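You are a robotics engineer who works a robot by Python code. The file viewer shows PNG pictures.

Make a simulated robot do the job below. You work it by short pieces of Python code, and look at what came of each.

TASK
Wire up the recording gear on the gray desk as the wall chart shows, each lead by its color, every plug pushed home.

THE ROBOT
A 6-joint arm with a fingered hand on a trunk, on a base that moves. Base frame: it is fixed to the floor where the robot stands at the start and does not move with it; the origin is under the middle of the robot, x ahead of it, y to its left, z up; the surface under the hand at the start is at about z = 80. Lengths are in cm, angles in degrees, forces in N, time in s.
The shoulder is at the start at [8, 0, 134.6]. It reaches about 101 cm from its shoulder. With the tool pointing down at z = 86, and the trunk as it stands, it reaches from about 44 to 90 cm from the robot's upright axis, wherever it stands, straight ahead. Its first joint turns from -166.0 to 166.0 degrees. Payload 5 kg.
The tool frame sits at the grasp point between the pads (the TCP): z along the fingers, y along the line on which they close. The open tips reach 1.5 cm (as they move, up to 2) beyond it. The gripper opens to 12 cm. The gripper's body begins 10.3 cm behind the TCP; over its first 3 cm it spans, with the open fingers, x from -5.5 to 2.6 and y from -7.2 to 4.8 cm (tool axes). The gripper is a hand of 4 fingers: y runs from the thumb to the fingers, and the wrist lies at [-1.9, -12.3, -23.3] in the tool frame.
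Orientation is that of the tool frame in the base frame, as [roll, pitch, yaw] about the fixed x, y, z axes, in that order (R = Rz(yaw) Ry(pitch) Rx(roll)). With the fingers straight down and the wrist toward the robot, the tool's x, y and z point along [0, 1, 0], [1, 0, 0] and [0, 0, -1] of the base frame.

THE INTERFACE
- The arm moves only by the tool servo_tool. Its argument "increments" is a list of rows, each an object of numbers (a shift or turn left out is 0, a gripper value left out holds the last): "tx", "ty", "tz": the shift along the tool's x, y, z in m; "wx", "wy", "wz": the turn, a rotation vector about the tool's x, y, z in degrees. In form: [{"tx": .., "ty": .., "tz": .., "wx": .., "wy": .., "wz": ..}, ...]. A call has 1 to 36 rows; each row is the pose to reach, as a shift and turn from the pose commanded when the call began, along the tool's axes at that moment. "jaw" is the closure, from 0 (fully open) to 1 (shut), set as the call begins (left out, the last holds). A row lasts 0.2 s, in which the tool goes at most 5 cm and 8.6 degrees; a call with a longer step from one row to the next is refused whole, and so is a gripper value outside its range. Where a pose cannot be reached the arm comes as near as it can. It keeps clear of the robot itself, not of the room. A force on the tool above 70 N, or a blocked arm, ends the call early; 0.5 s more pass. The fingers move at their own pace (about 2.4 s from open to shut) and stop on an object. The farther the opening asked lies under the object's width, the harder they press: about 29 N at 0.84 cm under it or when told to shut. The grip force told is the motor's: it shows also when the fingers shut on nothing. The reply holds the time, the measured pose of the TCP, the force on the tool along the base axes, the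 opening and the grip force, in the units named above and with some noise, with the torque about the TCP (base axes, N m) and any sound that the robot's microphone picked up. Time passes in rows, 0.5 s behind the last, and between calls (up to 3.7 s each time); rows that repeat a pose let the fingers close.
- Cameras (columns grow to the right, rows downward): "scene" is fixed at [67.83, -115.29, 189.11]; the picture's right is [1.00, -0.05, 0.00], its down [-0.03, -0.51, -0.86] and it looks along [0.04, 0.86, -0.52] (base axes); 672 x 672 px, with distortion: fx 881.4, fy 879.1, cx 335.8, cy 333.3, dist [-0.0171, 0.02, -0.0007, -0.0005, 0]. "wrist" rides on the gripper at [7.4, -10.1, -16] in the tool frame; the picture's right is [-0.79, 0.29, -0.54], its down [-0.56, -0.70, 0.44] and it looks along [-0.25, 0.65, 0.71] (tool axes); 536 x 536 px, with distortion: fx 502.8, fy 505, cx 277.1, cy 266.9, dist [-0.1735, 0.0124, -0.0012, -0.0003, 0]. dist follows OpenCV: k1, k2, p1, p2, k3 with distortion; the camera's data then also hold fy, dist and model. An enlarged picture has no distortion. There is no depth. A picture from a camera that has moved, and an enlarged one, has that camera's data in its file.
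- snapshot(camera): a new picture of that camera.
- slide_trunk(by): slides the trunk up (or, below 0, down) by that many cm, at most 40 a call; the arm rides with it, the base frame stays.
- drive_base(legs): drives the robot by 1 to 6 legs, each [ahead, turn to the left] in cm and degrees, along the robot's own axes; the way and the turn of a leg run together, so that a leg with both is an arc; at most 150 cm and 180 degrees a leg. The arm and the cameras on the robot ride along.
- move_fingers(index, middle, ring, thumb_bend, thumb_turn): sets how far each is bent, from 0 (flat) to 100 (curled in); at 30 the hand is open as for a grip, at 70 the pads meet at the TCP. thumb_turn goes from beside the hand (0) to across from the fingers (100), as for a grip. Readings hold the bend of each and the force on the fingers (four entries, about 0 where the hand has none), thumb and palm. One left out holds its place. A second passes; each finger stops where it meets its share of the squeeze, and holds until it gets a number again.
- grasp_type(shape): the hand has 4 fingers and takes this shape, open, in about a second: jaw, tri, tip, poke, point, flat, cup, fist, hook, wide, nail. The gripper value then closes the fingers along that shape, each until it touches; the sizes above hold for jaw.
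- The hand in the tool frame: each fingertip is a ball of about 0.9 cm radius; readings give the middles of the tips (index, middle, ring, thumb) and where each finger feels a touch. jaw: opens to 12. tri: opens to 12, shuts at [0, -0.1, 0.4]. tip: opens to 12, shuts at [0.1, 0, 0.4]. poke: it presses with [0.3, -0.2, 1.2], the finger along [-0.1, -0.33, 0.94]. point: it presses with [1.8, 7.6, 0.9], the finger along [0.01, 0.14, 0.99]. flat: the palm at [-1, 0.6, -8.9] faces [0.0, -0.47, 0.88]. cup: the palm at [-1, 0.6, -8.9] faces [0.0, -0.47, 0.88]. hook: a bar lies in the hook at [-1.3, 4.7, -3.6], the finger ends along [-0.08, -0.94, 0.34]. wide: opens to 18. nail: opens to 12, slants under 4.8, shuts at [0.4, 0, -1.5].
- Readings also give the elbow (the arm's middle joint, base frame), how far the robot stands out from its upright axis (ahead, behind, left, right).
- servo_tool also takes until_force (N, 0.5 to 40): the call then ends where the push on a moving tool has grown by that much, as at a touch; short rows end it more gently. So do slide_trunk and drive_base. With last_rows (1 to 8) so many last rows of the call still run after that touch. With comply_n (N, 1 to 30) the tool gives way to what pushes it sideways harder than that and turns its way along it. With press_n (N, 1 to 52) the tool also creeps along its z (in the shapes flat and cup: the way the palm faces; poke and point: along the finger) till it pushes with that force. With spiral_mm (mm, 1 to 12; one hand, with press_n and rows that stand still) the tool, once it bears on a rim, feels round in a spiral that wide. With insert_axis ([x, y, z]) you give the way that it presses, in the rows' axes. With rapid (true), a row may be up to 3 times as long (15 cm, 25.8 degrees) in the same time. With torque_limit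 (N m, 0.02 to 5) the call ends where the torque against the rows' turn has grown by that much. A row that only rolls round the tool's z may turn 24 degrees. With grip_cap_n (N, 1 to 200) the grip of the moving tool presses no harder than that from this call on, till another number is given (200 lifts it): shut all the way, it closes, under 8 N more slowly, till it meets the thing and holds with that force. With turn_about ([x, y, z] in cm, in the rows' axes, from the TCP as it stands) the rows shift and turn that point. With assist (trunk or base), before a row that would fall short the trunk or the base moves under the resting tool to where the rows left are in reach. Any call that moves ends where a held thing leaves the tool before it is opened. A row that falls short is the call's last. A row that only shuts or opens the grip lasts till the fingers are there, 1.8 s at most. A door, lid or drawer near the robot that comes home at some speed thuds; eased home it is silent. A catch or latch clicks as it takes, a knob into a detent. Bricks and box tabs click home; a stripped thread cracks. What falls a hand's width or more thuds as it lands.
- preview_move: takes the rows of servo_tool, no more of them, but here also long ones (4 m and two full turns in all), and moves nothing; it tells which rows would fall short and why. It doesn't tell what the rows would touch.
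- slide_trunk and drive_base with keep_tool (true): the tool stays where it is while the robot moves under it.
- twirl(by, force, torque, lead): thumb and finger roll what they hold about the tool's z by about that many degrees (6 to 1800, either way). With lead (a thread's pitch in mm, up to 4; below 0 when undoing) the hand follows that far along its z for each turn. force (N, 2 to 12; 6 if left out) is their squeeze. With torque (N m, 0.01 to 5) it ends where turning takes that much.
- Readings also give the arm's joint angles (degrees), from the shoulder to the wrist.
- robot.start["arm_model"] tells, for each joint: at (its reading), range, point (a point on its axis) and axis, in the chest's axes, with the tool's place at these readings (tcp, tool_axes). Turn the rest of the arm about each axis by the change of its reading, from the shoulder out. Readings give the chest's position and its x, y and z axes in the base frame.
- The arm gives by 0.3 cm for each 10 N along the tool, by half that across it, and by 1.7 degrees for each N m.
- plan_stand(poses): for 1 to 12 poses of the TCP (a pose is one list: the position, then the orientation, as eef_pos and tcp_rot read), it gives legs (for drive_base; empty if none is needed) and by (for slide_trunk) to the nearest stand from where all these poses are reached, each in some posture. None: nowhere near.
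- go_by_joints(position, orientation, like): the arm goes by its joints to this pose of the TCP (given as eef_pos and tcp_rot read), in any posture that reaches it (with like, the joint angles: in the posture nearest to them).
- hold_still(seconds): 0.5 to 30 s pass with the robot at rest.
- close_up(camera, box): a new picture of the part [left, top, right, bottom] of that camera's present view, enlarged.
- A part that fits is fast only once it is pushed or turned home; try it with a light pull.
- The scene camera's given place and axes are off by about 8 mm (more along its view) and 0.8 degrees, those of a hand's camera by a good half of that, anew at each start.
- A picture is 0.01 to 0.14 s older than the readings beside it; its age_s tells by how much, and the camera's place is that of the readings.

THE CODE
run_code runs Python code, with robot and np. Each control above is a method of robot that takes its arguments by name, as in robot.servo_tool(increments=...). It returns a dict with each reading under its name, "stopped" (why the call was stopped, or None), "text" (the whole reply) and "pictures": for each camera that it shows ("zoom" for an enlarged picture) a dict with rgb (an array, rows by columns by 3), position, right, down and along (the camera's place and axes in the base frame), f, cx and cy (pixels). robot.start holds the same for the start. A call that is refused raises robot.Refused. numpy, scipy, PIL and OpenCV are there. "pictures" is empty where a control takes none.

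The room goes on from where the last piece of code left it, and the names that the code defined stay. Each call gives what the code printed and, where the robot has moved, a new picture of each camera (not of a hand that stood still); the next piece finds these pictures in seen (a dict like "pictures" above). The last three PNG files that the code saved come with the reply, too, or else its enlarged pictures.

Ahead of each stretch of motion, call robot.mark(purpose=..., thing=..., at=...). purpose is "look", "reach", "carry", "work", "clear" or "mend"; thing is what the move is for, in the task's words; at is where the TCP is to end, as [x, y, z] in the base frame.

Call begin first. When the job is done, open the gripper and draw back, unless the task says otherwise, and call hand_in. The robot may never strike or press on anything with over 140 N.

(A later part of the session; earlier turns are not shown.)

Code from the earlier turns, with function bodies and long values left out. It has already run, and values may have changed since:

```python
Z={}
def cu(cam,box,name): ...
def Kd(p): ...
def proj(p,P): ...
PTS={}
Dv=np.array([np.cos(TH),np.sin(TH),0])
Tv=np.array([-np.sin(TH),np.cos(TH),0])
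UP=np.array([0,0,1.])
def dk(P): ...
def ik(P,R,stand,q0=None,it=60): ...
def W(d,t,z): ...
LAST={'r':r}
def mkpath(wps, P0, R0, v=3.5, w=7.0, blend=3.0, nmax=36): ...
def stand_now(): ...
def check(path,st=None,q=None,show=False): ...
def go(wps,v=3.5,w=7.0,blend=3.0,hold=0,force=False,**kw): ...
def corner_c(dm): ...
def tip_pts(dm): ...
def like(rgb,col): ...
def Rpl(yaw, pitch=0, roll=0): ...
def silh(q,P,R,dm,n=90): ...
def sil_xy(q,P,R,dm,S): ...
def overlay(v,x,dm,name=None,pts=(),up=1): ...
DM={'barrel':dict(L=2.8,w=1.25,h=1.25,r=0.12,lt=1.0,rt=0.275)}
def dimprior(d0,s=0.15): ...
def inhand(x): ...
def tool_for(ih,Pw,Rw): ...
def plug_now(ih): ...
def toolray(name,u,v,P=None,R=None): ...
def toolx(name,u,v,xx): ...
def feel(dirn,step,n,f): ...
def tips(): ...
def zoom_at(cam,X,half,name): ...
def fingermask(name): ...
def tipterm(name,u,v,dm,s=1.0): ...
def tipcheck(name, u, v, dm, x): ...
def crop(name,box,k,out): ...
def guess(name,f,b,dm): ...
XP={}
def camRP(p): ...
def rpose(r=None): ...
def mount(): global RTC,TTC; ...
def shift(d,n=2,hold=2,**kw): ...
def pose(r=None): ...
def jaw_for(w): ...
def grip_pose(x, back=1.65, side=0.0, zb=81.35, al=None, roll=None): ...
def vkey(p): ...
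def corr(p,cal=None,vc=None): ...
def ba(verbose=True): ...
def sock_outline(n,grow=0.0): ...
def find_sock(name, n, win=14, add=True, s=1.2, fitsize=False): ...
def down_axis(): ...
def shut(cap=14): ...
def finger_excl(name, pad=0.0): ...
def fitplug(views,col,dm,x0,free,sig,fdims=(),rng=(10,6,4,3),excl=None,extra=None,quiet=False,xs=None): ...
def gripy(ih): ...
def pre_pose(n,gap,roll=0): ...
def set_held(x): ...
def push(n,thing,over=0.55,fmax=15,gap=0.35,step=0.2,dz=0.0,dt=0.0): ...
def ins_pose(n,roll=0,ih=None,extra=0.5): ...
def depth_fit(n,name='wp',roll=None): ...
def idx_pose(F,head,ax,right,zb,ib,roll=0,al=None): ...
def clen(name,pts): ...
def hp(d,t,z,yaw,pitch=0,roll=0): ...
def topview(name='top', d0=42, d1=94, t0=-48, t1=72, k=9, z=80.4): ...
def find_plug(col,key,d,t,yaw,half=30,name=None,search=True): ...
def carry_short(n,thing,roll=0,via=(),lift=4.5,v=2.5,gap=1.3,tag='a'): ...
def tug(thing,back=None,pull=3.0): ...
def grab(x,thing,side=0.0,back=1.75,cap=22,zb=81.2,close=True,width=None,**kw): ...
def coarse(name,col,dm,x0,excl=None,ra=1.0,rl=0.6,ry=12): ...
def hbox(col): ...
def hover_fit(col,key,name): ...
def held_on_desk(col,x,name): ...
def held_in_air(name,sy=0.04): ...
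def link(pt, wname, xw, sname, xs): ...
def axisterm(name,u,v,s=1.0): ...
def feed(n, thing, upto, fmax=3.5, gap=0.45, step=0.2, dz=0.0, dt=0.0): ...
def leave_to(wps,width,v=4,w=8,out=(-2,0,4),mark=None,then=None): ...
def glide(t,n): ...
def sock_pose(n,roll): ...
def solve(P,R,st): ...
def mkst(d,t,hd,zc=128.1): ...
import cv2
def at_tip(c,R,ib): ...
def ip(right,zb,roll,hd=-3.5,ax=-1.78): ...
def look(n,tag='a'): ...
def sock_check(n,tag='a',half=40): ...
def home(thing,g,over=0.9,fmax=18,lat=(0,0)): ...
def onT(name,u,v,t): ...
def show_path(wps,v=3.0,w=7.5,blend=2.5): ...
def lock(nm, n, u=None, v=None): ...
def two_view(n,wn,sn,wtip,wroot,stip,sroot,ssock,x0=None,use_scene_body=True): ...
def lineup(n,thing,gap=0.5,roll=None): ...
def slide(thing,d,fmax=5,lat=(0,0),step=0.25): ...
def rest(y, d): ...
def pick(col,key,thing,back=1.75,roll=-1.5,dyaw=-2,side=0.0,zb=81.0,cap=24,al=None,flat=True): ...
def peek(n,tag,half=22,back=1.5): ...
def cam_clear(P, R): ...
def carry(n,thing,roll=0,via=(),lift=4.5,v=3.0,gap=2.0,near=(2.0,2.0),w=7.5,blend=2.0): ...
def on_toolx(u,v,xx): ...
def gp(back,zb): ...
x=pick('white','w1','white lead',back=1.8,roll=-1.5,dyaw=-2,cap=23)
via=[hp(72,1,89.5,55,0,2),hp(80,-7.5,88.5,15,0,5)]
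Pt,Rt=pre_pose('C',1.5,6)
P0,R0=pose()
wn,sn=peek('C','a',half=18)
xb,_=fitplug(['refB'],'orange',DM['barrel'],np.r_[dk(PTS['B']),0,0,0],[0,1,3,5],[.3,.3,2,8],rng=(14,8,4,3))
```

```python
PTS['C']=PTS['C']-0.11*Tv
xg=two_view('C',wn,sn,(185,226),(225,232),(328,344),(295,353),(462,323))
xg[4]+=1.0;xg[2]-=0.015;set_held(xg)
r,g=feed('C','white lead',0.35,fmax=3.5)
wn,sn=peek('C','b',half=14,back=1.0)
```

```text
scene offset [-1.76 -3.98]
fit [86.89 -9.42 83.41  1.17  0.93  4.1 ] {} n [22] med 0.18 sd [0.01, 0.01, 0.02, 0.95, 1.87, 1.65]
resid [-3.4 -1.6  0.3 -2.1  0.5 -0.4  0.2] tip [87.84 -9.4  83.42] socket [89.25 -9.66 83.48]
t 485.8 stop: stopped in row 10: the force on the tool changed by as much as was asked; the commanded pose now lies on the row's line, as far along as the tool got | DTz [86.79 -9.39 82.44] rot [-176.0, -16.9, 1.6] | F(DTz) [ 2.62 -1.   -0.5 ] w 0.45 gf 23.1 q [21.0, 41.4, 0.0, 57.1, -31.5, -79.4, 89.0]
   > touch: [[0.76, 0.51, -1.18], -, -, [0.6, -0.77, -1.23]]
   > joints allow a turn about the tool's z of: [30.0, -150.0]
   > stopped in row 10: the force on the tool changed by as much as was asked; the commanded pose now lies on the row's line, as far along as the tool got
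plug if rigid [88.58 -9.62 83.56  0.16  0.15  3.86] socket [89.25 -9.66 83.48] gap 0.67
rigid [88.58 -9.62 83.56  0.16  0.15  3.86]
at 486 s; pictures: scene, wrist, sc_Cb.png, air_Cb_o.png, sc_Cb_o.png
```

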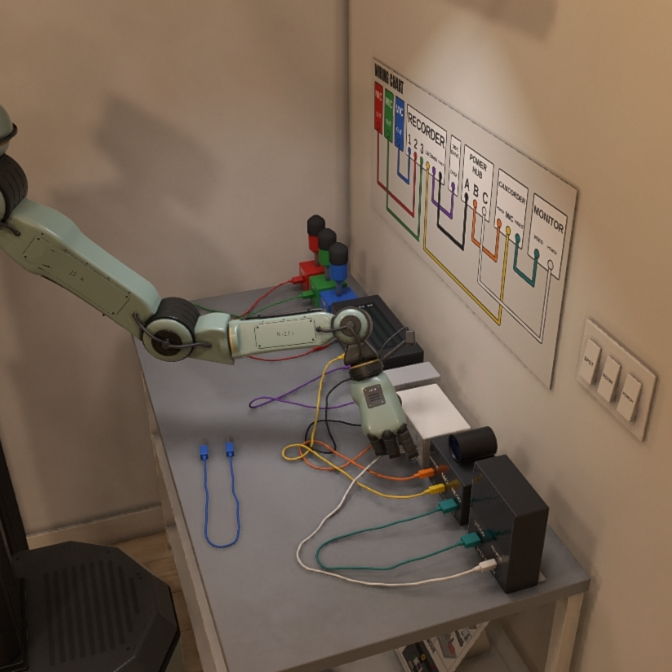

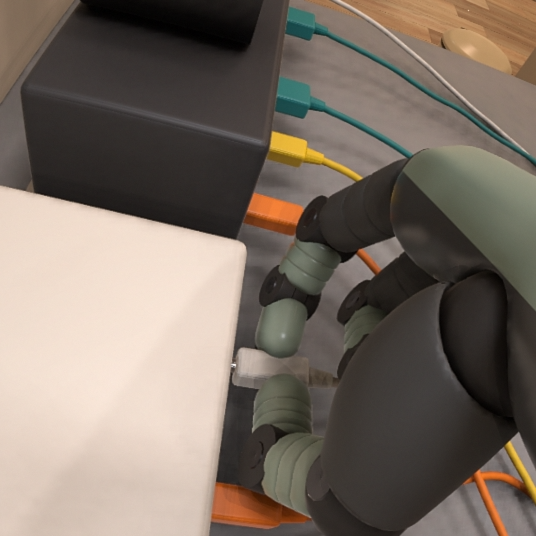

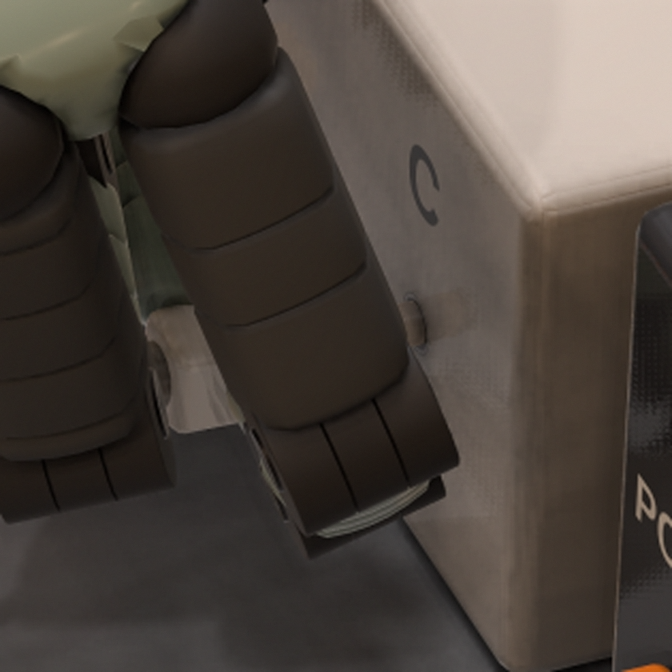

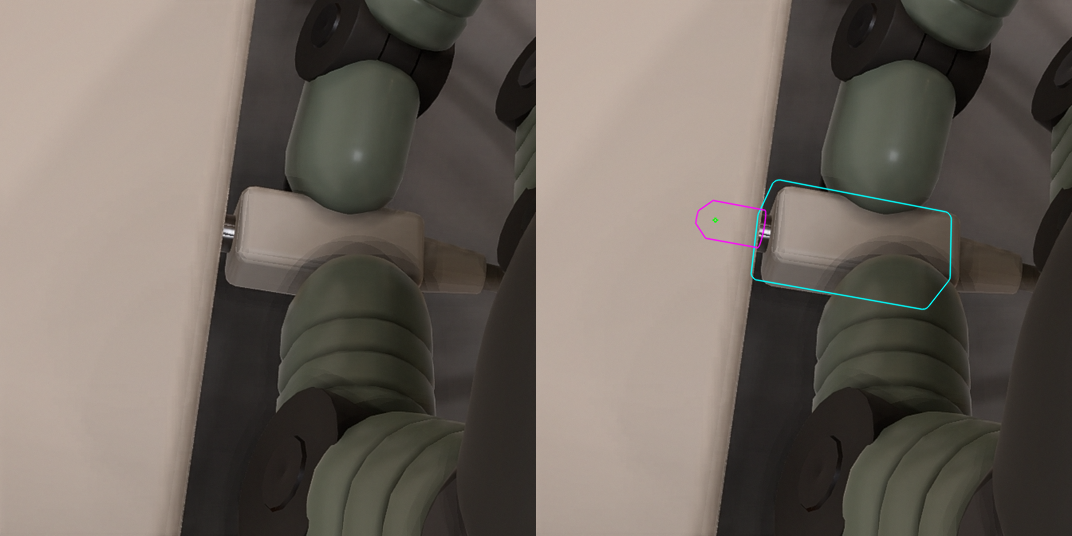

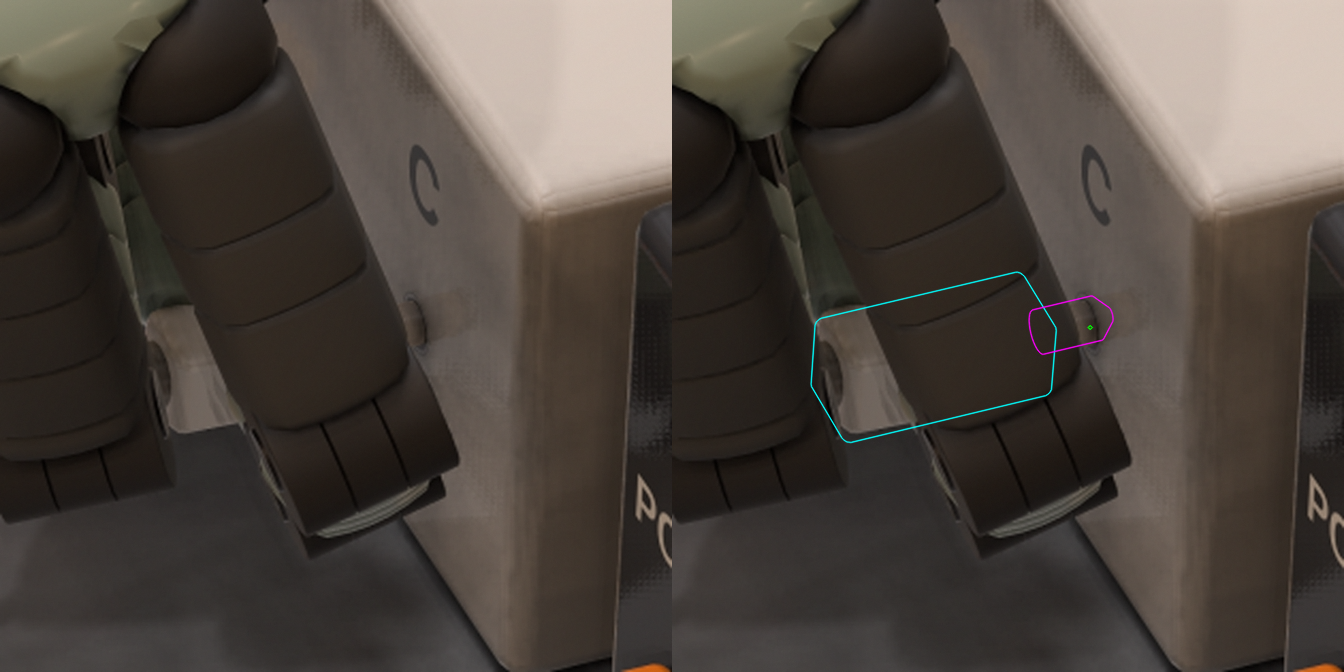

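```python
ok=home('white lead',0.7,over=1.0,fmax=15);print(ok)
if ok: r=tug('white lead')
zoom_at('scene',PTS['C']-1.0*Dv,16,'chk')
```

```text
t 488.4 stop: stopped in row 9: the force on the tool changed by as much as was asked; the commanded pose now lies on the row's line, as far along as the tool got | DTz [87.69 -9.43 82.53] rot [-175.9, -16.9, 1.6] | F(DTz) [-5.01  0.36  2.1 ] w 0.33 gf 23.2 q [20.7, 43.4, 0.0, 53.3, -31.6, -78.1, 90.2]
   > touch: [[0.44, 0.51, -1.05], -, -, [0.36, -0.76, -1.2]]
   > joints allow a turn about the tool's z of: [20.0, -140.0]
   > heard: snap
   > stopped in row 9: the force on the tool changed by as much as was asked; the commanded pose now lies on the row's line, as far along as the tool got
tips [[87.65, -10.62, 83.92], [87.42, -8.14, 84.12]] [0.68, 1.08, -1.42] [-0.1, -1.28, -1.7] [23.2, 0.1, 0.0, 0.0, 27.2, 0.0]
touch [[87.68, -10.01, 83.53], None, None, [87.87, -8.76, 83.74]]
plug if rigid [89.59 -9.62 83.55  0.25  0.27  4.  ]
True
t 489.5 stop: None | DTz [87.69 -9.33 82.51] rot [-176.0, -16.7, 1.8] | F(DTz) [ 3.24 -0.35  0.4 ] w 0.34 gf 23.4 q [20.7, 42.9, 0.0, 54.4, -31.5, -78.6, 89.7]
   > mean force: [3.53, 0.69, 0.34]
   > touch: [[0.31, 0.5, -1.12], -, -, [0.26, -0.63, -1.27]]
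   > joints allow a turn about the tool's z of: [20.0, -140.0]
at 490 s; pictures: scene, wrist, chk.png
```

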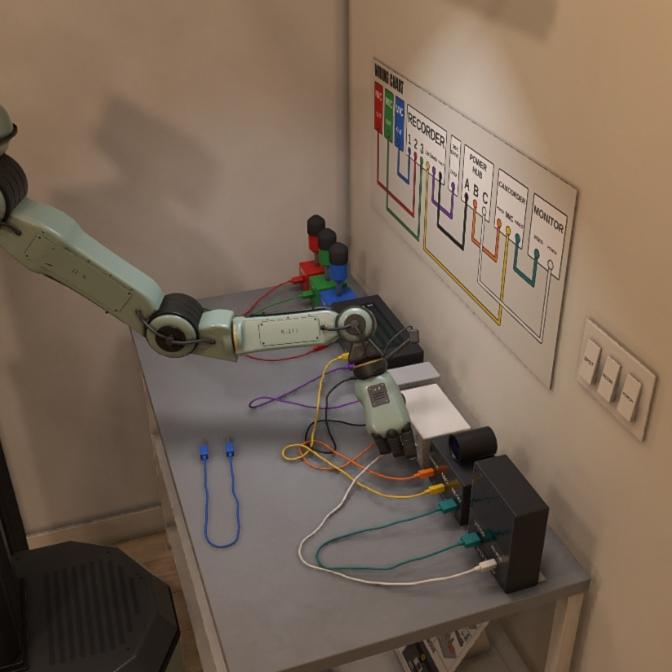

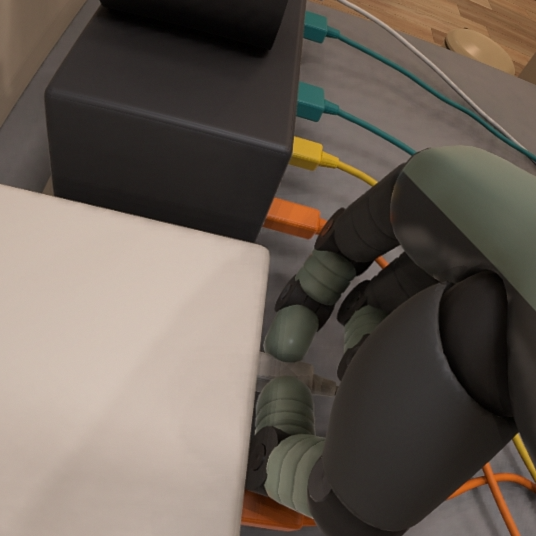

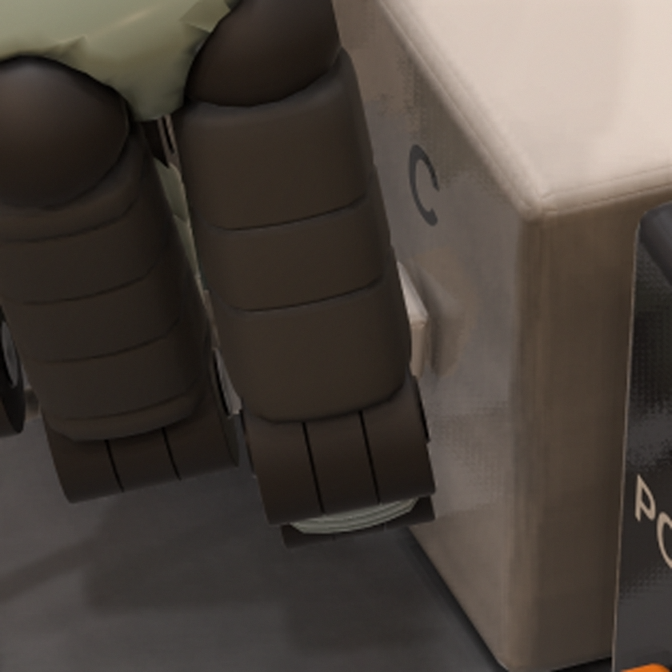

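```python
print(XP['r2'],XP['g1'])
zoom_at('scene',W(84,36,81),45,'chk')
# finger joints from wrist pictures (tool frame)
camp=np.array([7.4,-10.1,-16]);cr=np.array([-0.79,0.29,-0.54]);cd=np.array([-0.56,-0.70,0.44]);ca=np.array([-0.25,0.65,0.71])
K=np.array([[502.8,0,277.1],[0,505,266.9],[0,0,1]]);dist=np.array([-0.1735,0.0124,-0.0012,-0.0003,0])
def tray(u,v):
    a=cv2.undistortPoints(np.array([[[u,v]]],float),K,dist)[0,0];return a[0]*cr+a[1]*cd+ca
def onx(u,v,x):
    d=tray(u,v);s=(x-camp[0])/d[0];return camp+s*d
def tproj(p):
    c=np.array([cr,cd,ca])@(np.array(p)-camp);return cv2.projectPoints(c[None],np.zeros(3),np.zeros(3),K,dist)[0][0,0]
print('tip idx',tproj([1.12,1.07,-1.4]),'thumb',tproj([0.25,-1.38,-1.66]))
for nm,uv,xs in(('DIP',(270,288),(1.6,2.0,2.4)),('PIP',(305,213),(1.6,2.0,2.4)),('thIP',(248,462),(0.8,1.2,1.6))):
    print(nm,[onx(*uv,x).round(2) for x in xs])
print([k for k in Z.keys()][-60:])
```

```text
[85.28 32.72 80.77 86.91  0.    0.  ] [ 81.35  46.8   80.69 -37.83   0.     0.  ]
tip idx [285.37 322.57] thumb [289.33 386.13]
DIP [array([1.6 , 3.54, 0.28]), array([ 2.  ,  2.6 , -0.84]), array([ 2.4 ,  1.66, -1.97])]
PIP [array([ 1.6 ,  8.26, -0.32]), array([ 2. ,  7. , -1.4]), array([ 2.4 ,  5.73, -2.48])]
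thIP [array([ 0.8 , -4.61, -1.78]), array([ 1.2 , -4.94, -2.64]), array([ 1.6 , -5.28, -3.51])]
['air_MRd', 'sc_MRd', 's_g2', 'w_MG_v', 'w_MB_v', 'h_g2', 's_g2b', 'hd_g2', 'air_MGa', 'sc_MGa', 'w_g1', 's_g1', 'air_MGx', 's_g', 'air_MGb', 'sc_MGb', 'air_MGc', 'sc_MGc', 'air_MGd', 'sc_MGd', 's_y', 's_o1', 'h_o1', 'w_C_o', 'w_CP_o', 'hd_o1', 'air_CPa', 'sc_CPa', 'air_CPb', 'sc_CPb', 's_k', 'w_C_k', 'h_k2', 's_C', 'hd_k2', 'air_POWa', 'sc_POWa', 'air_POWb', 'sc_POWb', 'h_y2', 's_y2b', 'hd_y2', 'w_LINE_y', 'w_R3_y', 'air_LINEa', 'sc_LINEa', 'air_LINEb', 'sc_LINEb', 'air_LINEc', 'sc_LINEc', 'air_LINEd', 'sc_LINEd', 'h_w1', 'chk', 'hd_w1', 'air_Ca', 'sc_Ca', 'refB', 'air_Cb', 'sc_Cb']
at 490 s; pictures: chk.png
```

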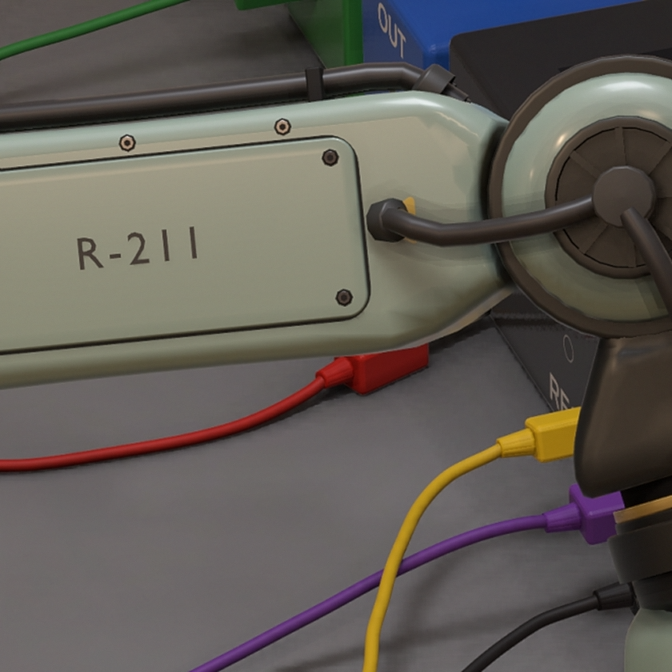

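```python
q=corr(seen['scene']) if 'scene' in seen else None
try:
    print(proj(q,W(*XP['g1'][:3])),proj(q,W(*XP['g1'][:3])+Rpl(XP['g1'][3])@[3,0,0]),proj(q,W(86.3,36,80.7)))
except Exception as e: print(e)
x=XP['g1'].copy();xh=x.copy();c=W(*x[:3])+Rpl(x[3])@[-1.95,0,0];xh[:3]=dk(c);xh[3]=-35
Ph,Rh=grip_pose(xh,0,0,83.4,roll=-1.5)
P0,R0=pose()
w1=grip_pose(np.array([78,2,80.5,-10,0,0]),0,0,92.0,roll=3)
w2=grip_pose(np.array([77,30,80.5,-22,0,0]),0,0,92.0,roll=0)
wps=[w1,w2,(Ph+[0,0,4],Rh),(Ph,Rh)]
show_path([(P0-2.5*Dv+4*UP,R0)]+wps,v=4,w=8)
print(cam_clear(Ph,Rh))
```

```text
[[291.94 324.87]] [[303.56 326.78]] [[325.57 343.17]]
[87.1 -9.3 83.3] [ 21.  42.  57. -31. -80.  88.] 0.0 wr [ 81.3   3.2 105.8] cam [ 91.6  -1.3 101.4] el [ 50.  16. 104.]
[83.6 -6.8 87.3] [ 20.  35.  76. -31. -90.  83.] 0.0 wr [ 77.4   5.8 109.7] cam [ 87.8   1.4 105.4] el [ 47.  17. 101.]
[79.8 -0.6 89.5] [ 15.  27.  94. -32. -98.  80.] 0.0 wr [ 72.5  12.1 111.5] cam [ 83.2   8.  107.6] el [43. 21. 97.]
[78.1  6.5 90.4] [   8.   23.  101.  -37. -104.   84.] 0.01 wr [ 70.8  19.7 112.2] cam [ 81.5  15.3 108.4] el [41. 24. 96.]
[77.8 14.2 90.4] [  -2.   23.  101.  -43. -111.   93.] 0.01 wr [ 71.4  28.  112. ] cam [ 81.7  23.  108.3] el [41. 27. 96.]
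[77.5 21.8 90.4] [ -11.   25.   98.  -47. -115.  101.] 1.22 wr [ 72.   36.3 111.8] cam [ 82.   30.6 108.1] el [42. 31. 96.]
[77.3 29.4 90.3] [ -20.   29.   92.  -49. -115.  111.] 4.49 wr [ 72.7  44.6 111.7] cam [ 82.4  38.2 107.8] el [43. 34. 98.]
[78.2 36.8 88.6] [ -26.   35.   77.  -46. -115.  126.] 6.03 wr [ 75.1  52.7 110. ] cam [ 84.3  45.3 106.1] el [ 45.  38. 101.]
[79.4 44.1 86.7] [ -31.   45.   56.  -39. -115.  144.] 5.06 wr [ 77.9  60.3 108. ] cam [ 86.2  52.2 104.1] el [ 49.  43. 105.]
[79.9 47.8 82.8] [ -33.   53.   32.  -32. -114.  159.] 0.02 wr [ 79.2  63.9 103.8] cam [ 87.2  55.6 100.1] el [ 51.  46. 111.]
[79.9 47.8 81.8] [ -33.   55.   27.  -32. -111.  160.] 0.01 wr [ 79.3  63.9 102.7] cam [87.2 55.6 99.1] el [ 51.  46. 111.]
20
(np.float64(2.45), array([87.2, 55.6, 99.1]))
at 490 s; pictures: none, as the robot has not moved
```

```python
w1=grip_pose(np.array([79,2,80.5,-5,0,0]),0,0,90.5,roll=-2)
w2=grip_pose(np.array([78,30,80.5,-12,0,0]),0,0,89.5,roll=-14)
w3=grip_pose(np.array([79.5,46,80.5,-28,0,0]),0,0,86.5,roll=-8)
wps=[w1,w2,w3,(Ph,Rh)]
show_path([(P0-2.5*Dv+4*UP,R0)]+wps,v=4,w=8,blend=2.0)
```

```text
[87.1 -9.3 83.3] [ 21.  42.  57. -31. -80.  88.] 0.0 wr [ 81.3   3.2 105.8] cam [ 91.6  -1.3 101.4] el [ 50.  16. 104.]
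[83.7 -6.5 87. ] [ 19.  35.  77. -32. -89.  82.] 0.0 wr [ 77.2   6.4 109.2] cam [ 87.7   2.2 105. ] el [ 46.  18. 100.]
[80.1  0.2 88.5] [ 14.  25.  95. -35. -93.  78.] 0.0 wr [ 71.9  13.9 109.6] cam [ 82.8  10.4 105.9] el [41. 22. 96.]
[79.   7.8 88.7] [  4.  21.  99. -42. -98.  83.] 0.01 wr [ 70.9  22.7 108.9] cam [ 81.8  19.  105.4] el [40. 25. 95.]
[78.7 15.5 88.4] [  -6.   21.   97.  -50. -103.   91.] 0.01 wr [ 71.3  31.9 107.8] cam [ 82.   27.6 104.4] el [40. 29. 95.]
[78.4 23.3 88.2] [ -16.   23.   92.  -56. -109.   98.] 0.02 wr [ 71.7  41.  106.6] cam [ 82.3  36.2 103.4] el [40. 32. 96.]
[78.3 31.1 87.7] [ -25.   28.   81.  -58. -115.  108.] 0.29 wr [ 72.7  49.8 105.5] cam [ 83.   44.2 102.4] el [42. 36. 98.]
[78.9 38.7 86.2] [ -30.   37.   64.  -52. -115.  126.] 3.15 wr [ 75.5  57.3 104.9] cam [ 85.   50.5 101.7] el [ 46.  41. 102.]
[79.6 45.8 84.3] [ -34.   50.   39.  -40. -115.  148.] 1.69 wr [ 78.2  63.5 103.9] cam [ 86.8  55.7 100.5] el [ 50.  45. 108.]
[79.9 47.8 81.8] [ -33.   55.   27.  -32. -111.  160.] 0.0 wr [ 79.3  63.9 102.7] cam [87.2 55.6 99.1] el [ 51.  46. 111.]
[79.9 47.8 81.8] [ -33.   55.   27.  -32. -111.  160.] 0.0 wr [ 79.3  63.9 102.7] cam [87.2 55.6 99.1] el [ 51.  46. 111.]
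19
at 490 s; pictures: none, as the robot has not moved
```

```python
st=stand_now();q0=np.array([-30,37,64,-52,-112,126.])
for d,t,z in((79.5,32,87.5),(80,41,86.5)):
  for h in(0,-10,-20,-30):
    print((d,t,z,h),[ (al,ro,int(ik(*grip_pose(np.array([d,t,80.5,h,0,0]),0,0,z,al=al,roll=ro),st,q0)[0][4]),round(float(ik(*grip_pose(np.array([d,t,80.5,h,0,0]),0,0,z,al=al,roll=ro),st,q0)[1]),1)) for al in(20,30) for ro in(-10,0,10)])
```

```text
(79.5, 32, 87.5, 0) [(20, -10, -105, 0.0), (20, 0, -106, 0.0), (20, 10, -107, 0.0), (30, -10, -97, 0.0), (30, 0, -98, 0.0), (30, 10, -99, 0.0)]
(79.5, 32, 87.5, -10) [(20, -10, -111, 0.0), (20, 0, -111, 0.0), (20, 10, -111, 0.0), (30, -10, -104, 0.0), (30, 0, -104, 0.0), (30, 10, -104, 0.0)]
(79.5, 32, 87.5, -20) [(20, -10, -115, 1.0), (20, 0, -115, 0.8), (20, 10, -115, 0.3), (30, -10, -111, 0.0), (30, 0, -110, 0.0), (30, 10, -109, 0.0)]
(79.5, 32, 87.5, -30) [(20, -10, -115, 3.7), (20, 0, -115, 3.3), (20, 10, -115, 2.5), (30, -10, -115, 1.1), (30, 0, -115, 0.5), (30, 10, -114, 0.0)]
(80, 41, 86.5, 0) [(20, -10, -107, 0.0), (20, 0, -108, 0.0), (20, 10, -108, 0.0), (30, -10, -101, 0.0), (30, 0, -101, 0.0), (30, 10, -101, 0.0)]
(80, 41, 86.5, -10) [(20, -10, -113, 0.0), (20, 0, -112, 0.0), (20, 10, -112, 0.0), (30, -10, -108, 0.0), (30, 0, -107, 0.0), (30, 10, -106, 0.0)]
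(80, 41, 86.5, -20) [(20, -10, -115, 1.5), (20, 0, -115, 1.1), (20, 10, -115, 0.4), (30, -10, -113, 0.0), (30, 0, -112, 0.0), (30, 10, -110, 0.0)]
(80, 41, 86.5, -30) [(20, -10, -115, 3.0), (20, 0, -115, 3.0), (20, 10, -115, 2.2), (30, -10, -115, 1.4), (30, 0, -115, 0.9), (30, 10, -114, 0.0)]
at 490 s; pictures: none, as the robot has not moved
```

```python
w1=grip_pose(np.array([79,2,80.5,-3,0,0]),0,0,90.0,roll=2)
w2=grip_pose(np.array([79.5,32,80.5,-8,0,0]),0,0,88.0,roll=0,al=25)
w3=grip_pose(np.array([80,46.5,80.5,-20,0,0]),0,0,86.0,roll=0,al=24)
wps=[w1,w2,w3,(Ph,Rh)]
P0,R0=pose()
path=mkpath([(P0-2.5*Dv+4*UP,R0)]+wps,P0,R0,4,8,2.0,35);print(check(path)[0])
assert check(path)[0]<0.3
r=leave_to(wps,2.45,v=4,w=8,out=(-2.5,0,4),mark='green lead');tips()
zoom_at('scene',PTS['C']-1.0*Dv,30,'chk')
y=hover_fit('green','g1','h_g1')
```

```text
0.17872504726117613
t 492.0 stop: None | DTz [87.58 -9.34 82.59] rot [-175.9, -16.8, 1.5] | F(DTz) [ 1.4  -0.21  1.7 ] w 2.63 gf 0.1 q [20.7, 42.9, 0.0, 54.6, -31.6, -78.9, 89.8]
   > mean force: [0.58, -0.48, 1.33]
   > touch: [-, -, -, [-0.12, -4.39, -1.23]]
   > joints allow a turn about the tool's z of: [20.0, -140.0]
t 496.6 stop: None | DTz [80.2  47.7  81.77] rot [178.5, -20.1, -17.7] | F(DTz) [0.87 0.47 0.8 ] w 2.58 gf 0.0 q [-33.3, 55.4, 0.0, 25.8, -31.6, -110.4, 160.8]
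   > joints allow a turn about the tool's z of: [10.0, -310.0]
tips [[78.9, 45.99, 83.33], [81.23, 49.72, 83.4]] [0.47, 2.18, -1.5] [0.31, -2.21, -1.74] [0.0, 0.0, 0.0, 0.0, 0.0, 0.0]
fit [ 81.39  46.63  80.69 -38.05   0.     0.  ] {} n [54] med 0.15 sd [0.01, 0.01, 0.45]
moved by [ 0.04 -0.17  0.   -0.22  0.    0.  ]
at 497 s; pictures: scene, wrist, chk.png, h_g1.png, h_g1_o.png
```

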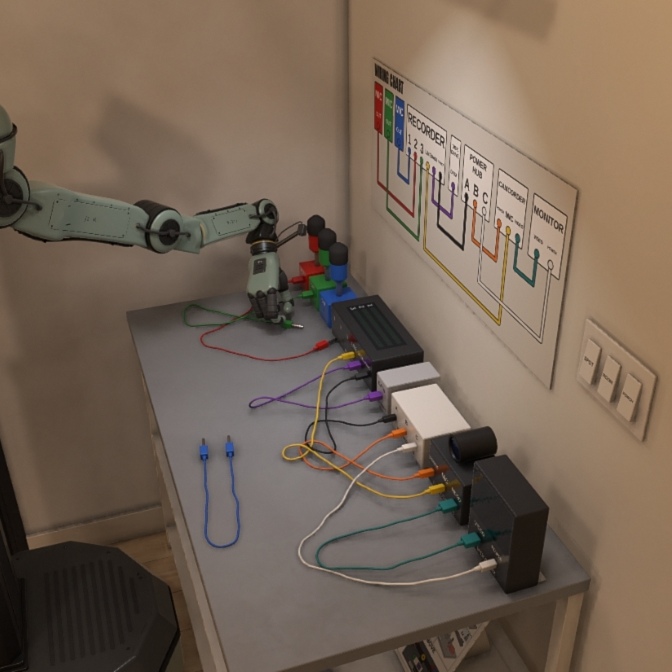

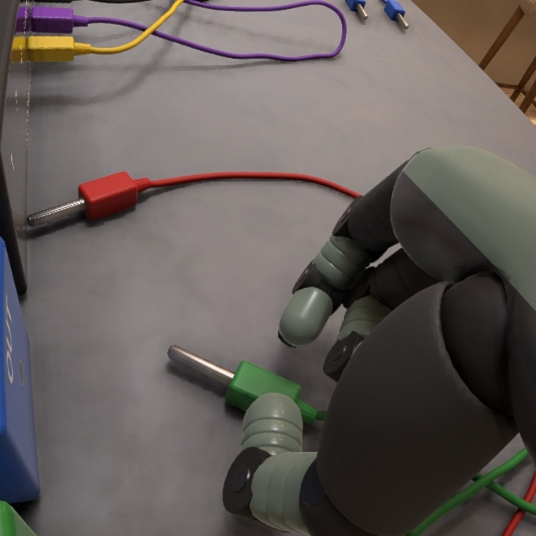

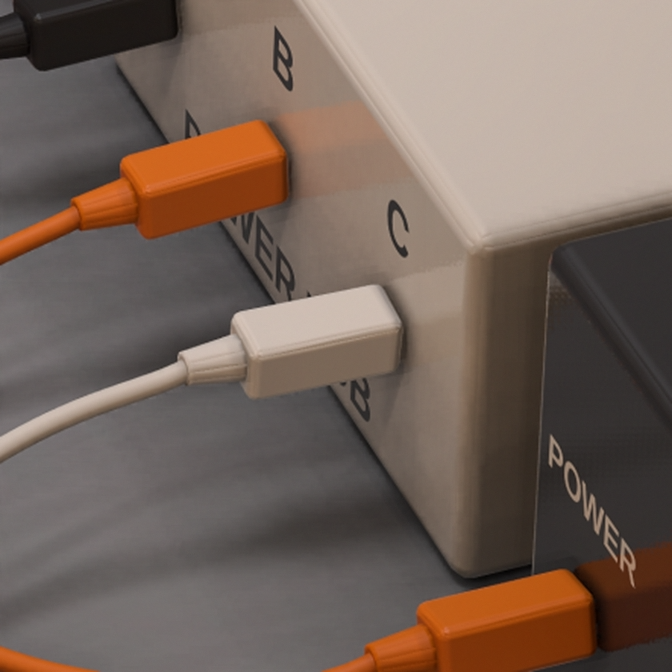

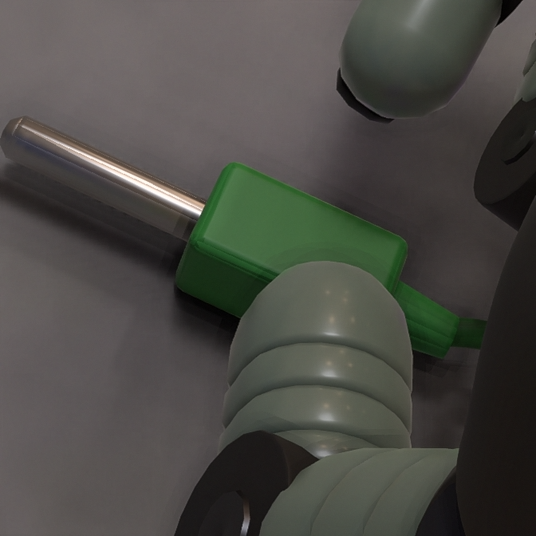

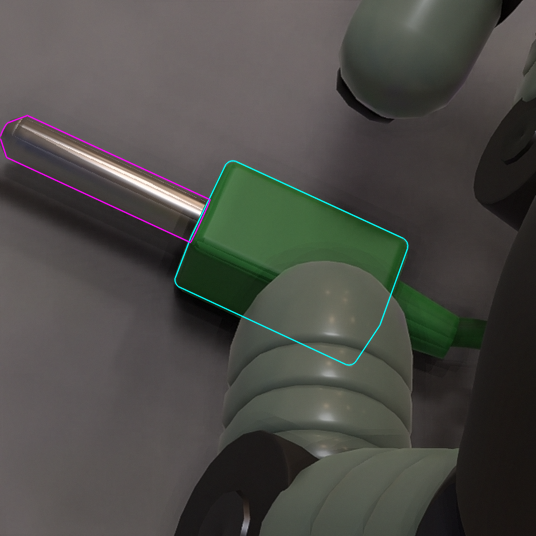

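```python
x=find_plug('red','r2',86.3,36,22);print(x)
zoom_at('wrist',W(*x[:3]),75,'w_r2');y,_=fitplug(['w_r2'],'red',DM['jack'],x,[0,1,3],[.3,.3,3],rng=(12,8,4,3));overlay('w_r2',y,DM['jack']);print(y)
for n in('R3','R2','R1','MB'):
    for ro in(-20,-15,-10,0,10,20):
        P,R=grip_pose(np.r_[dk(PTS[n]),0,0,0],1.95,0,83.48+0.35,roll=ro);print(n,ro,cam_clear(P,R),end=' | ')
    print()
```

```text
fit [86.52 35.98 80.69 21.36  0.    0.  ] {} n [80] med 0.13 sd [0.01, 0.02, 0.73]
[86.52 35.98 80.69 21.36  0.    0.  ]
fit [86.55 35.85 80.69 21.09  0.    0.  ] {} n [74] med 0.37 sd [0.01, 0.02, 0.6]
[86.55 35.85 80.69 21.09  0.    0.  ]
R3 -20 (np.float64(0.76), array([89.1, 44.3, 95.4])) | R3 -15 (np.float64(0.85), array([89.1, 43.3, 96.7])) | R3 -10 (np.float64(1.41), array([89.1, 42.1, 97.8])) | R3 0 (np.float64(3.99), array([89.1, 39.5, 99.8])) | R3 10 (np.float64(7.28), array([ 89.1,  36.5, 101.3])) | R3 20 (np.float64(10.64), array([ 89.1,  33.4, 102.3])) | 
R2 -20 (np.float64(1.7), array([89.1, 48.8, 95.4])) | R2 -15 (np.float64(1.15), array([89.1, 47.7, 96.7])) | R2 -10 (np.float64(0.79), array([89.1, 46.5, 97.8])) | R2 0 (np.float64(1.56), array([89.1, 43.9, 99.8])) | R2 10 (np.float64(3.94), array([ 89.1,  41. , 101.3])) | R2 20 (np.float64(6.85), array([ 89.1,  37.8, 102.3])) | 
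R1 -20 (np.float64(0.74), array([89.1, 53.2, 95.4])) | R1 -15 (np.float64(0.78), array([89.1, 52.1, 96.7])) | R1 -10 (np.float64(1.26), array([89.1, 50.9, 97.8])) | R1 0 (np.float64(1.73), array([89.1, 48.3, 99.8])) | R1 10 (np.float64(2.04), array([ 89.1,  45.4, 101.3])) | R1 20 (np.float64(3.83), array([ 89.1,  42.3, 102.3])) | 
MB -20 (np.float64(0.74), array([89.1, 61.4, 95.4])) | MB -15 (np.float64(0.82), array([89.1, 60.3, 96.7])) | MB -10 (np.float64(1.38), array([89.1, 59.1, 97.8])) | MB 0 (np.float64(1.58), array([89.1, 56.5, 99.8])) | MB 10 (np.float64(2.08), array([ 89.1,  53.6, 101.3])) | MB 20 (np.float64(4.0), array([ 89.1,  50.4, 102.3])) |
at 497 s; pictures: s_r2_o.png, w_r2.png, w_r2_o.png
```

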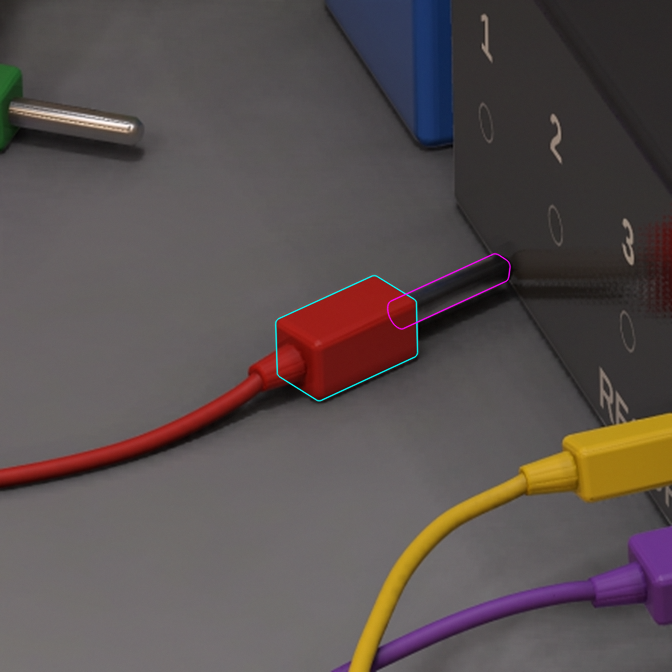

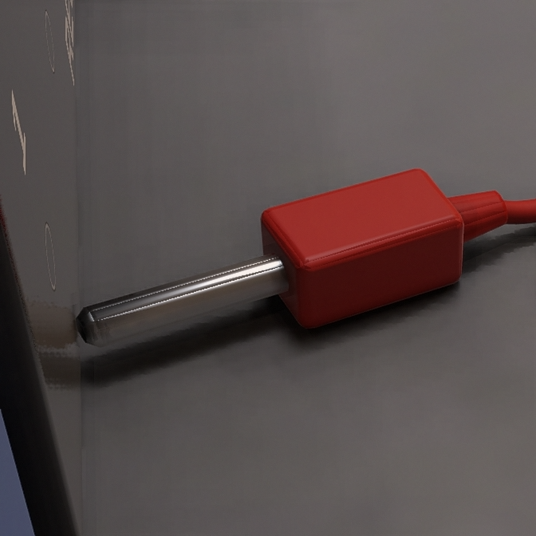

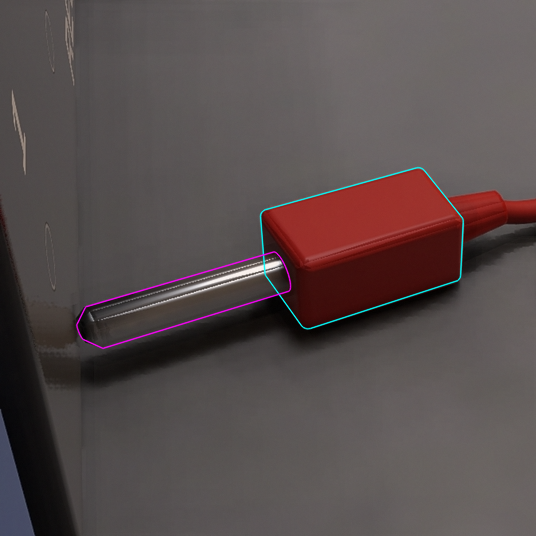

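```python
P,R=pose();zoom_at('scene',P+R@[0.5,1.5,-3],24,'kn_s');cu('wrist',[200,170,400,370],'kn_w');cu('wrist',[180,380,336,536],'kn_t')
```

```text
at 497 s; pictures: kn_s.png, kn_w.png, kn_t.png
```

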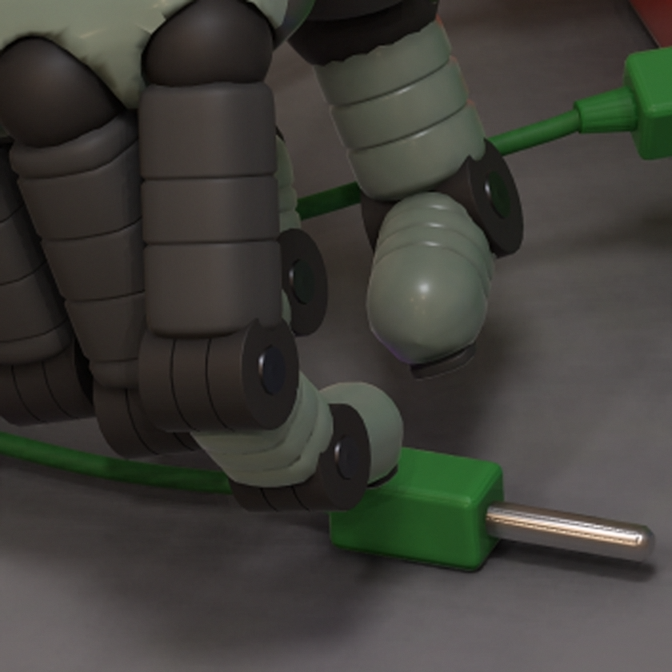

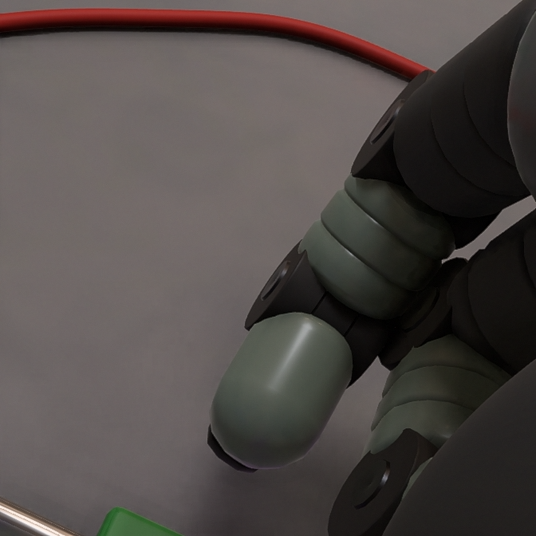

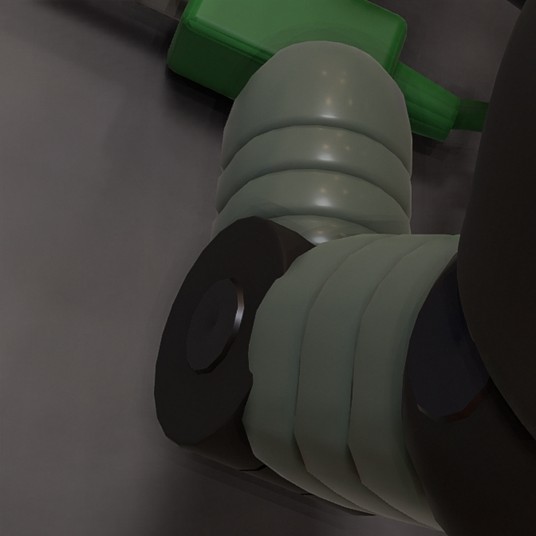

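```python
def tri2(obs):
    A=np.zeros((3,3));b=np.zeros(3)
    for nm,u,v in obs:
        q=corr(Z[nm]);d=np.array(q['right'])*(u-q['cx'])/q['f']+np.array(q['down'])*(v-q['cy'])/q['f']+np.array(q['along']);d/=np.linalg.norm(d)
        M=np.eye(3)-np.outer(d,d);A+=M;b+=M@np.array(q['position'])
    return np.linalg.solve(A,b)
P,R=pose()
for nm,obs in dict(PIP=[('kn_s',270,374),('kn_w',387,126)],DIP=[('kn_s',345,457),('kn_w',274,286)],thIP=[('kn_s',497,197),('kn_t',214,326)],midDIP=[('kn_s',302,282),('kn_w',372,484)],itip=[('kn_s',355,430),('kn_w',275,405)],ttip=[('kn_s',427,302),('kn_t',316,136)]).items():
    X=tri2(obs);print(nm,'tool',(R.T@(X-P)).round(2),'desk',dk(X))
print(LAST['r']['fingertips'])
```

```text
PIP tool [ 1.38  5.87 -4.41] desk [76.7  43.11 86.46]
DIP tool [ 1.15  4.12 -1.9 ] desk [78.2  44.12 83.98]
thIP tool [ 1.07 -4.75 -2.36] desk [83.1  51.53 84.18]
midDIP tool [-0.33  0.49 -3.71] desk [78.65 48.28 85.09]
itip tool [ 0.45  2.31 -1.62] desk [78.77 45.92 83.43]
ttip tool [ 0.34 -2.21 -1.74] desk [81.26 49.71 83.41]
[[0.47, 2.18, -1.5], [-1.08, -0.42, -5.56], [-3.28, -0.83, -6.6], [0.31, -2.21, -1.74]]
at 497 s; pictures: none, as the robot has not moved
```

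```python
x=pick('green','g1','green lead',back=1.95,roll=-1.5,dyaw=2,cap=23,al=21.5);print(x)
P,R=pose();print('hand heading',np.degrees(np.arctan2(R[:,0]@Tv,R[:,0]@Dv)))
for ro in(-16,-13,-10):
    Pi,Ri=ins_pose('R3',ro,extra=0.5);print(ro,cam_clear(Pi,Ri),solve(Pi,Ri,stand_now())[:2])
```

```text
t 498.0 stop: None | DTz [79.82 47.57 80.14] rot [178.4, -21.2, -18.6] | F(DTz) [ 0.62  0.33 -0.8 ] w 2.58 gf 0.1 q [-33.6, 58.6, 0.0, 15.6, -30.8, -105.0, 166.0]
   > out of reach, approached as far as the arm can: row 5 (row 5: the arm is stretched; short by 0.5 cm and 0.0 degrees)
   > joints allow a turn about the tool's z of: [0.0, -310.0]
tips [[78.54, 45.92, 81.82], [80.93, 49.62, 81.87]] [0.47, 2.18, -1.5] [0.31, -2.21, -1.74] [0.0, 0.0, 0.0, 0.0, 0.1, 0.1]
t 500.1 stop: None | DTz [79.82 47.65 79.93] rot [178.4, -21.2, -18.6] | F(DTz) [0.38 0.93 4.6 ] w 0.9 gf 22.7 q [-33.6, 59.3, 0.0, 13.7, -30.6, -104.0, 166.6]
   > mean force: [-0.41, 1.22, 3.3]
   > touch: [[0.7, 0.43, -0.93], -, -, [0.7, -1.02, -1.12]]
   > out of reach, approached as far as the arm can: row 2 (row 2: the arm is stretched; short by 0.0 cm and 0.0 degrees)
   > joints allow a turn about the tool's z of: [0.0, -310.0]
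tips [[79.43, 46.44, 81.82], [80.53, 49.2, 81.66]] [0.99, 1.16, -1.51] [0.28, -1.72, -1.69] [18.0, 0.0, 0.1, 0.0, 19.1, 0.0]
touch [[79.8, 47.06, 81.16], None, None, [80.6, 48.27, 81.3]]
fit [ 81.48  46.68  80.69 -27.18  -0.2    1.7 ] {'L': 2.758, 'w': 1.451, 'h': 1.443} n [39] med 0.55 sd [0.01, 0.02, 0.02, 1.08, 0.67, 1.81, 0.02, 0.02, 0.02]
in hand [ 2.01 -0.27  0.07] touch [[0.7, 0.43, -0.93], None, None, [0.7, -1.02, -1.12]]
[ 81.48  46.68  80.69 -27.18  -0.2    1.7 ]
hand heading -35.49357572694402
-16 (np.float64(-0.94), array([90.5, 44.3, 96.2])) (array([-21.68,  38.24,  51.55, -60.2 , -96.93, 120.78]), np.float64(0.0024390856290084045))
-13 (np.float64(-0.9), array([90.5, 43.6, 97. ])) (array([-20.99,  37.45,  54.7 , -57.56, -97.06, 119.33]), np.float64(0.000569271954058912))
-10 (np.float64(-0.5), array([90.5, 42.9, 97.7])) (array([-20.25,  36.76,  57.56, -54.86, -97.22, 118.04]), np.float64(0.0002629540802936692))
at 500 s; pictures: scene, wrist, hd_g1.png, hd_g1_o.png
```

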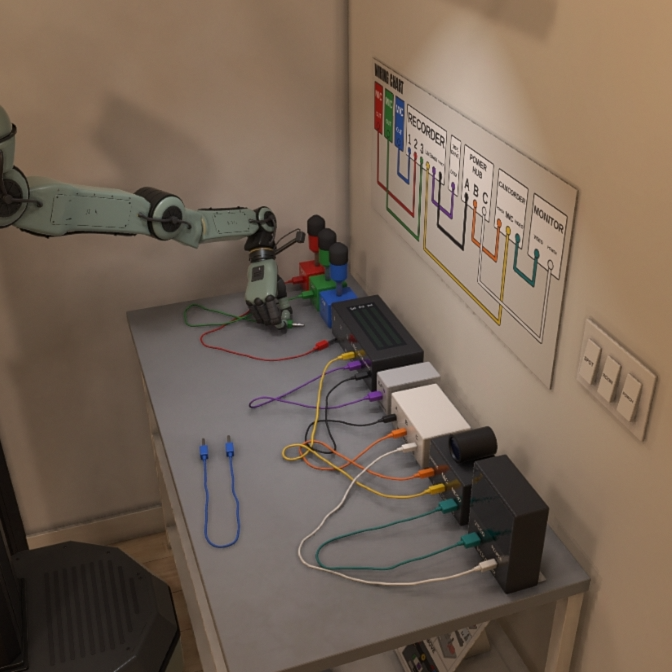

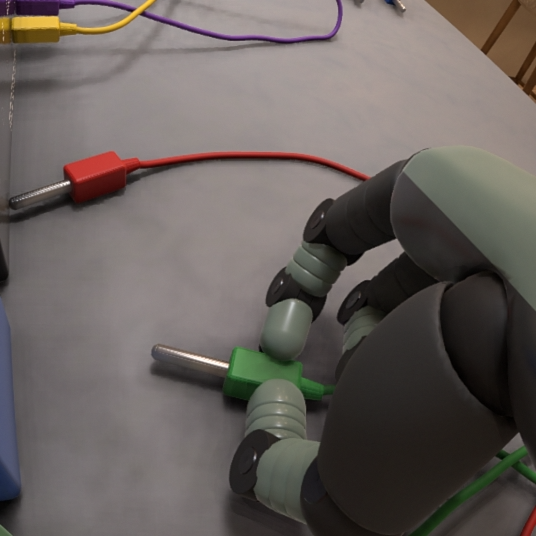

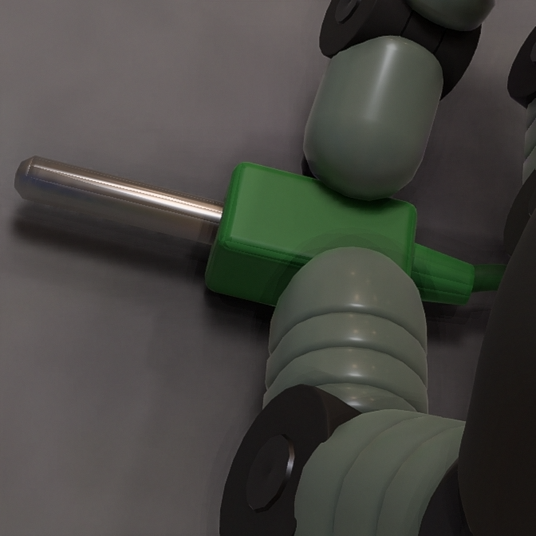

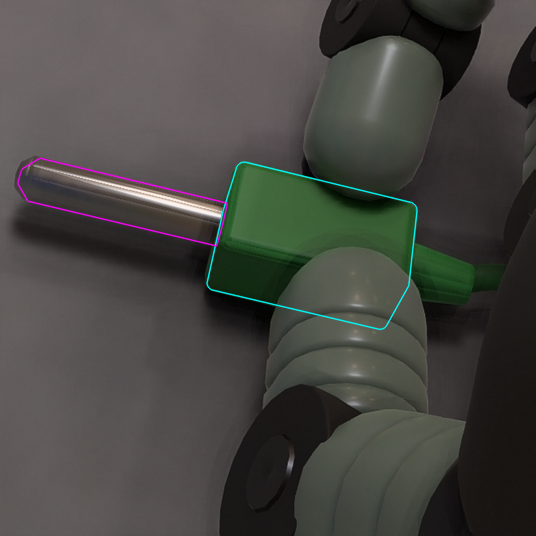

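```python
Pt,Rt=hp(80.5,42.5,80.80,-10,0,1.7)
show_path([(pose()[0]+[0,0,0.15],pose()[1]),(Pt,Rt)],v=1.2,w=4,blend=0.2)
robot.mark(purpose='mend',thing='green lead',at=[float(a) for a in Pt])
Pd,Rd=hp(80.5,42.5,80.69,-10,0,1.7)
r=go([(pose()[0]+[0,0,0.15],pose()[1]),(Pt,Rt),(Pd,Rd)],v=1.2,w=4,blend=0.1,hold=1);tips()
x=held_in_air('air_g1x')
```

```text
[79.7 47.4 80.2] [ -34.   56.   20.  -31. -107.  164.] 0.01 wr [ 78.9  63.9 100.8] cam [86.8 55.4 97.5] el [ 52.  46. 112.]
[79.3 45.7 80.2] [ -33.   45.   44.  -37. -113.  152.] 0.0 wr [ 76.7  62.  100.8] cam [85.5 54.4 97.5] el [ 48.  44. 106.]
[78.9 43.8 80.1] [ -33.   37.   57.  -41. -113.  141.] 0.01 wr [ 74.2  59.6 100.8] cam [83.9 53.2 97.5] el [ 45.  42. 102.]
[78.6 42.8 80.1] [ -32.   34.   63.  -42. -112.  136.] 0.0 wr [ 73.   58.3 100.8] cam [83.  52.5 97.5] el [ 44.  41. 100.]
[78.6 42.8 80.1] [ -32.   34.   63.  -42. -112.  136.] 0.0 wr [ 73.   58.3 100.8] cam [83.  52.5 97.5] el [ 44.  41. 100.]
7
t 502.2 stop: None | DTz [78.74 42.96 80.06] rot [178.3, -21.7, -1.5] | F(DTz) [-0.82  2.13  3.5 ] w 0.82 gf 23.2 q [-32.2, 34.2, 0.0, 63.0, -42.4, -112.3, 136.1]
   > touch: [[1.73, 0.29, -0.86], -, -, [1.17, -1.09, -0.73]]
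   > joints allow a turn about the tool's z of: [10.0, -270.0]
tips [[79.09, 41.69, 81.9], [79.15, 44.62, 81.64]] [1.43, 1.02, -1.53] [0.53, -1.78, -1.69] [23.0, 0.0, 0.1, 0.1, 23.1, 0.1]
touch [[79.82, 42.19, 81.37], None, None, [79.82, 43.64, 81.01]]
fit [80.82 42.74 80.73 -2.78 -0.89  1.23] {} n [31] med 0.78 sd [0.02, 0.05, 0.08, 1.03, 1.37, 1.34]
expected [ 80.56  42.51  80.6  -10.06   0.2    1.53]
at 502 s; pictures: scene, wrist, air_g1x.png, air_g1x_o.png
```

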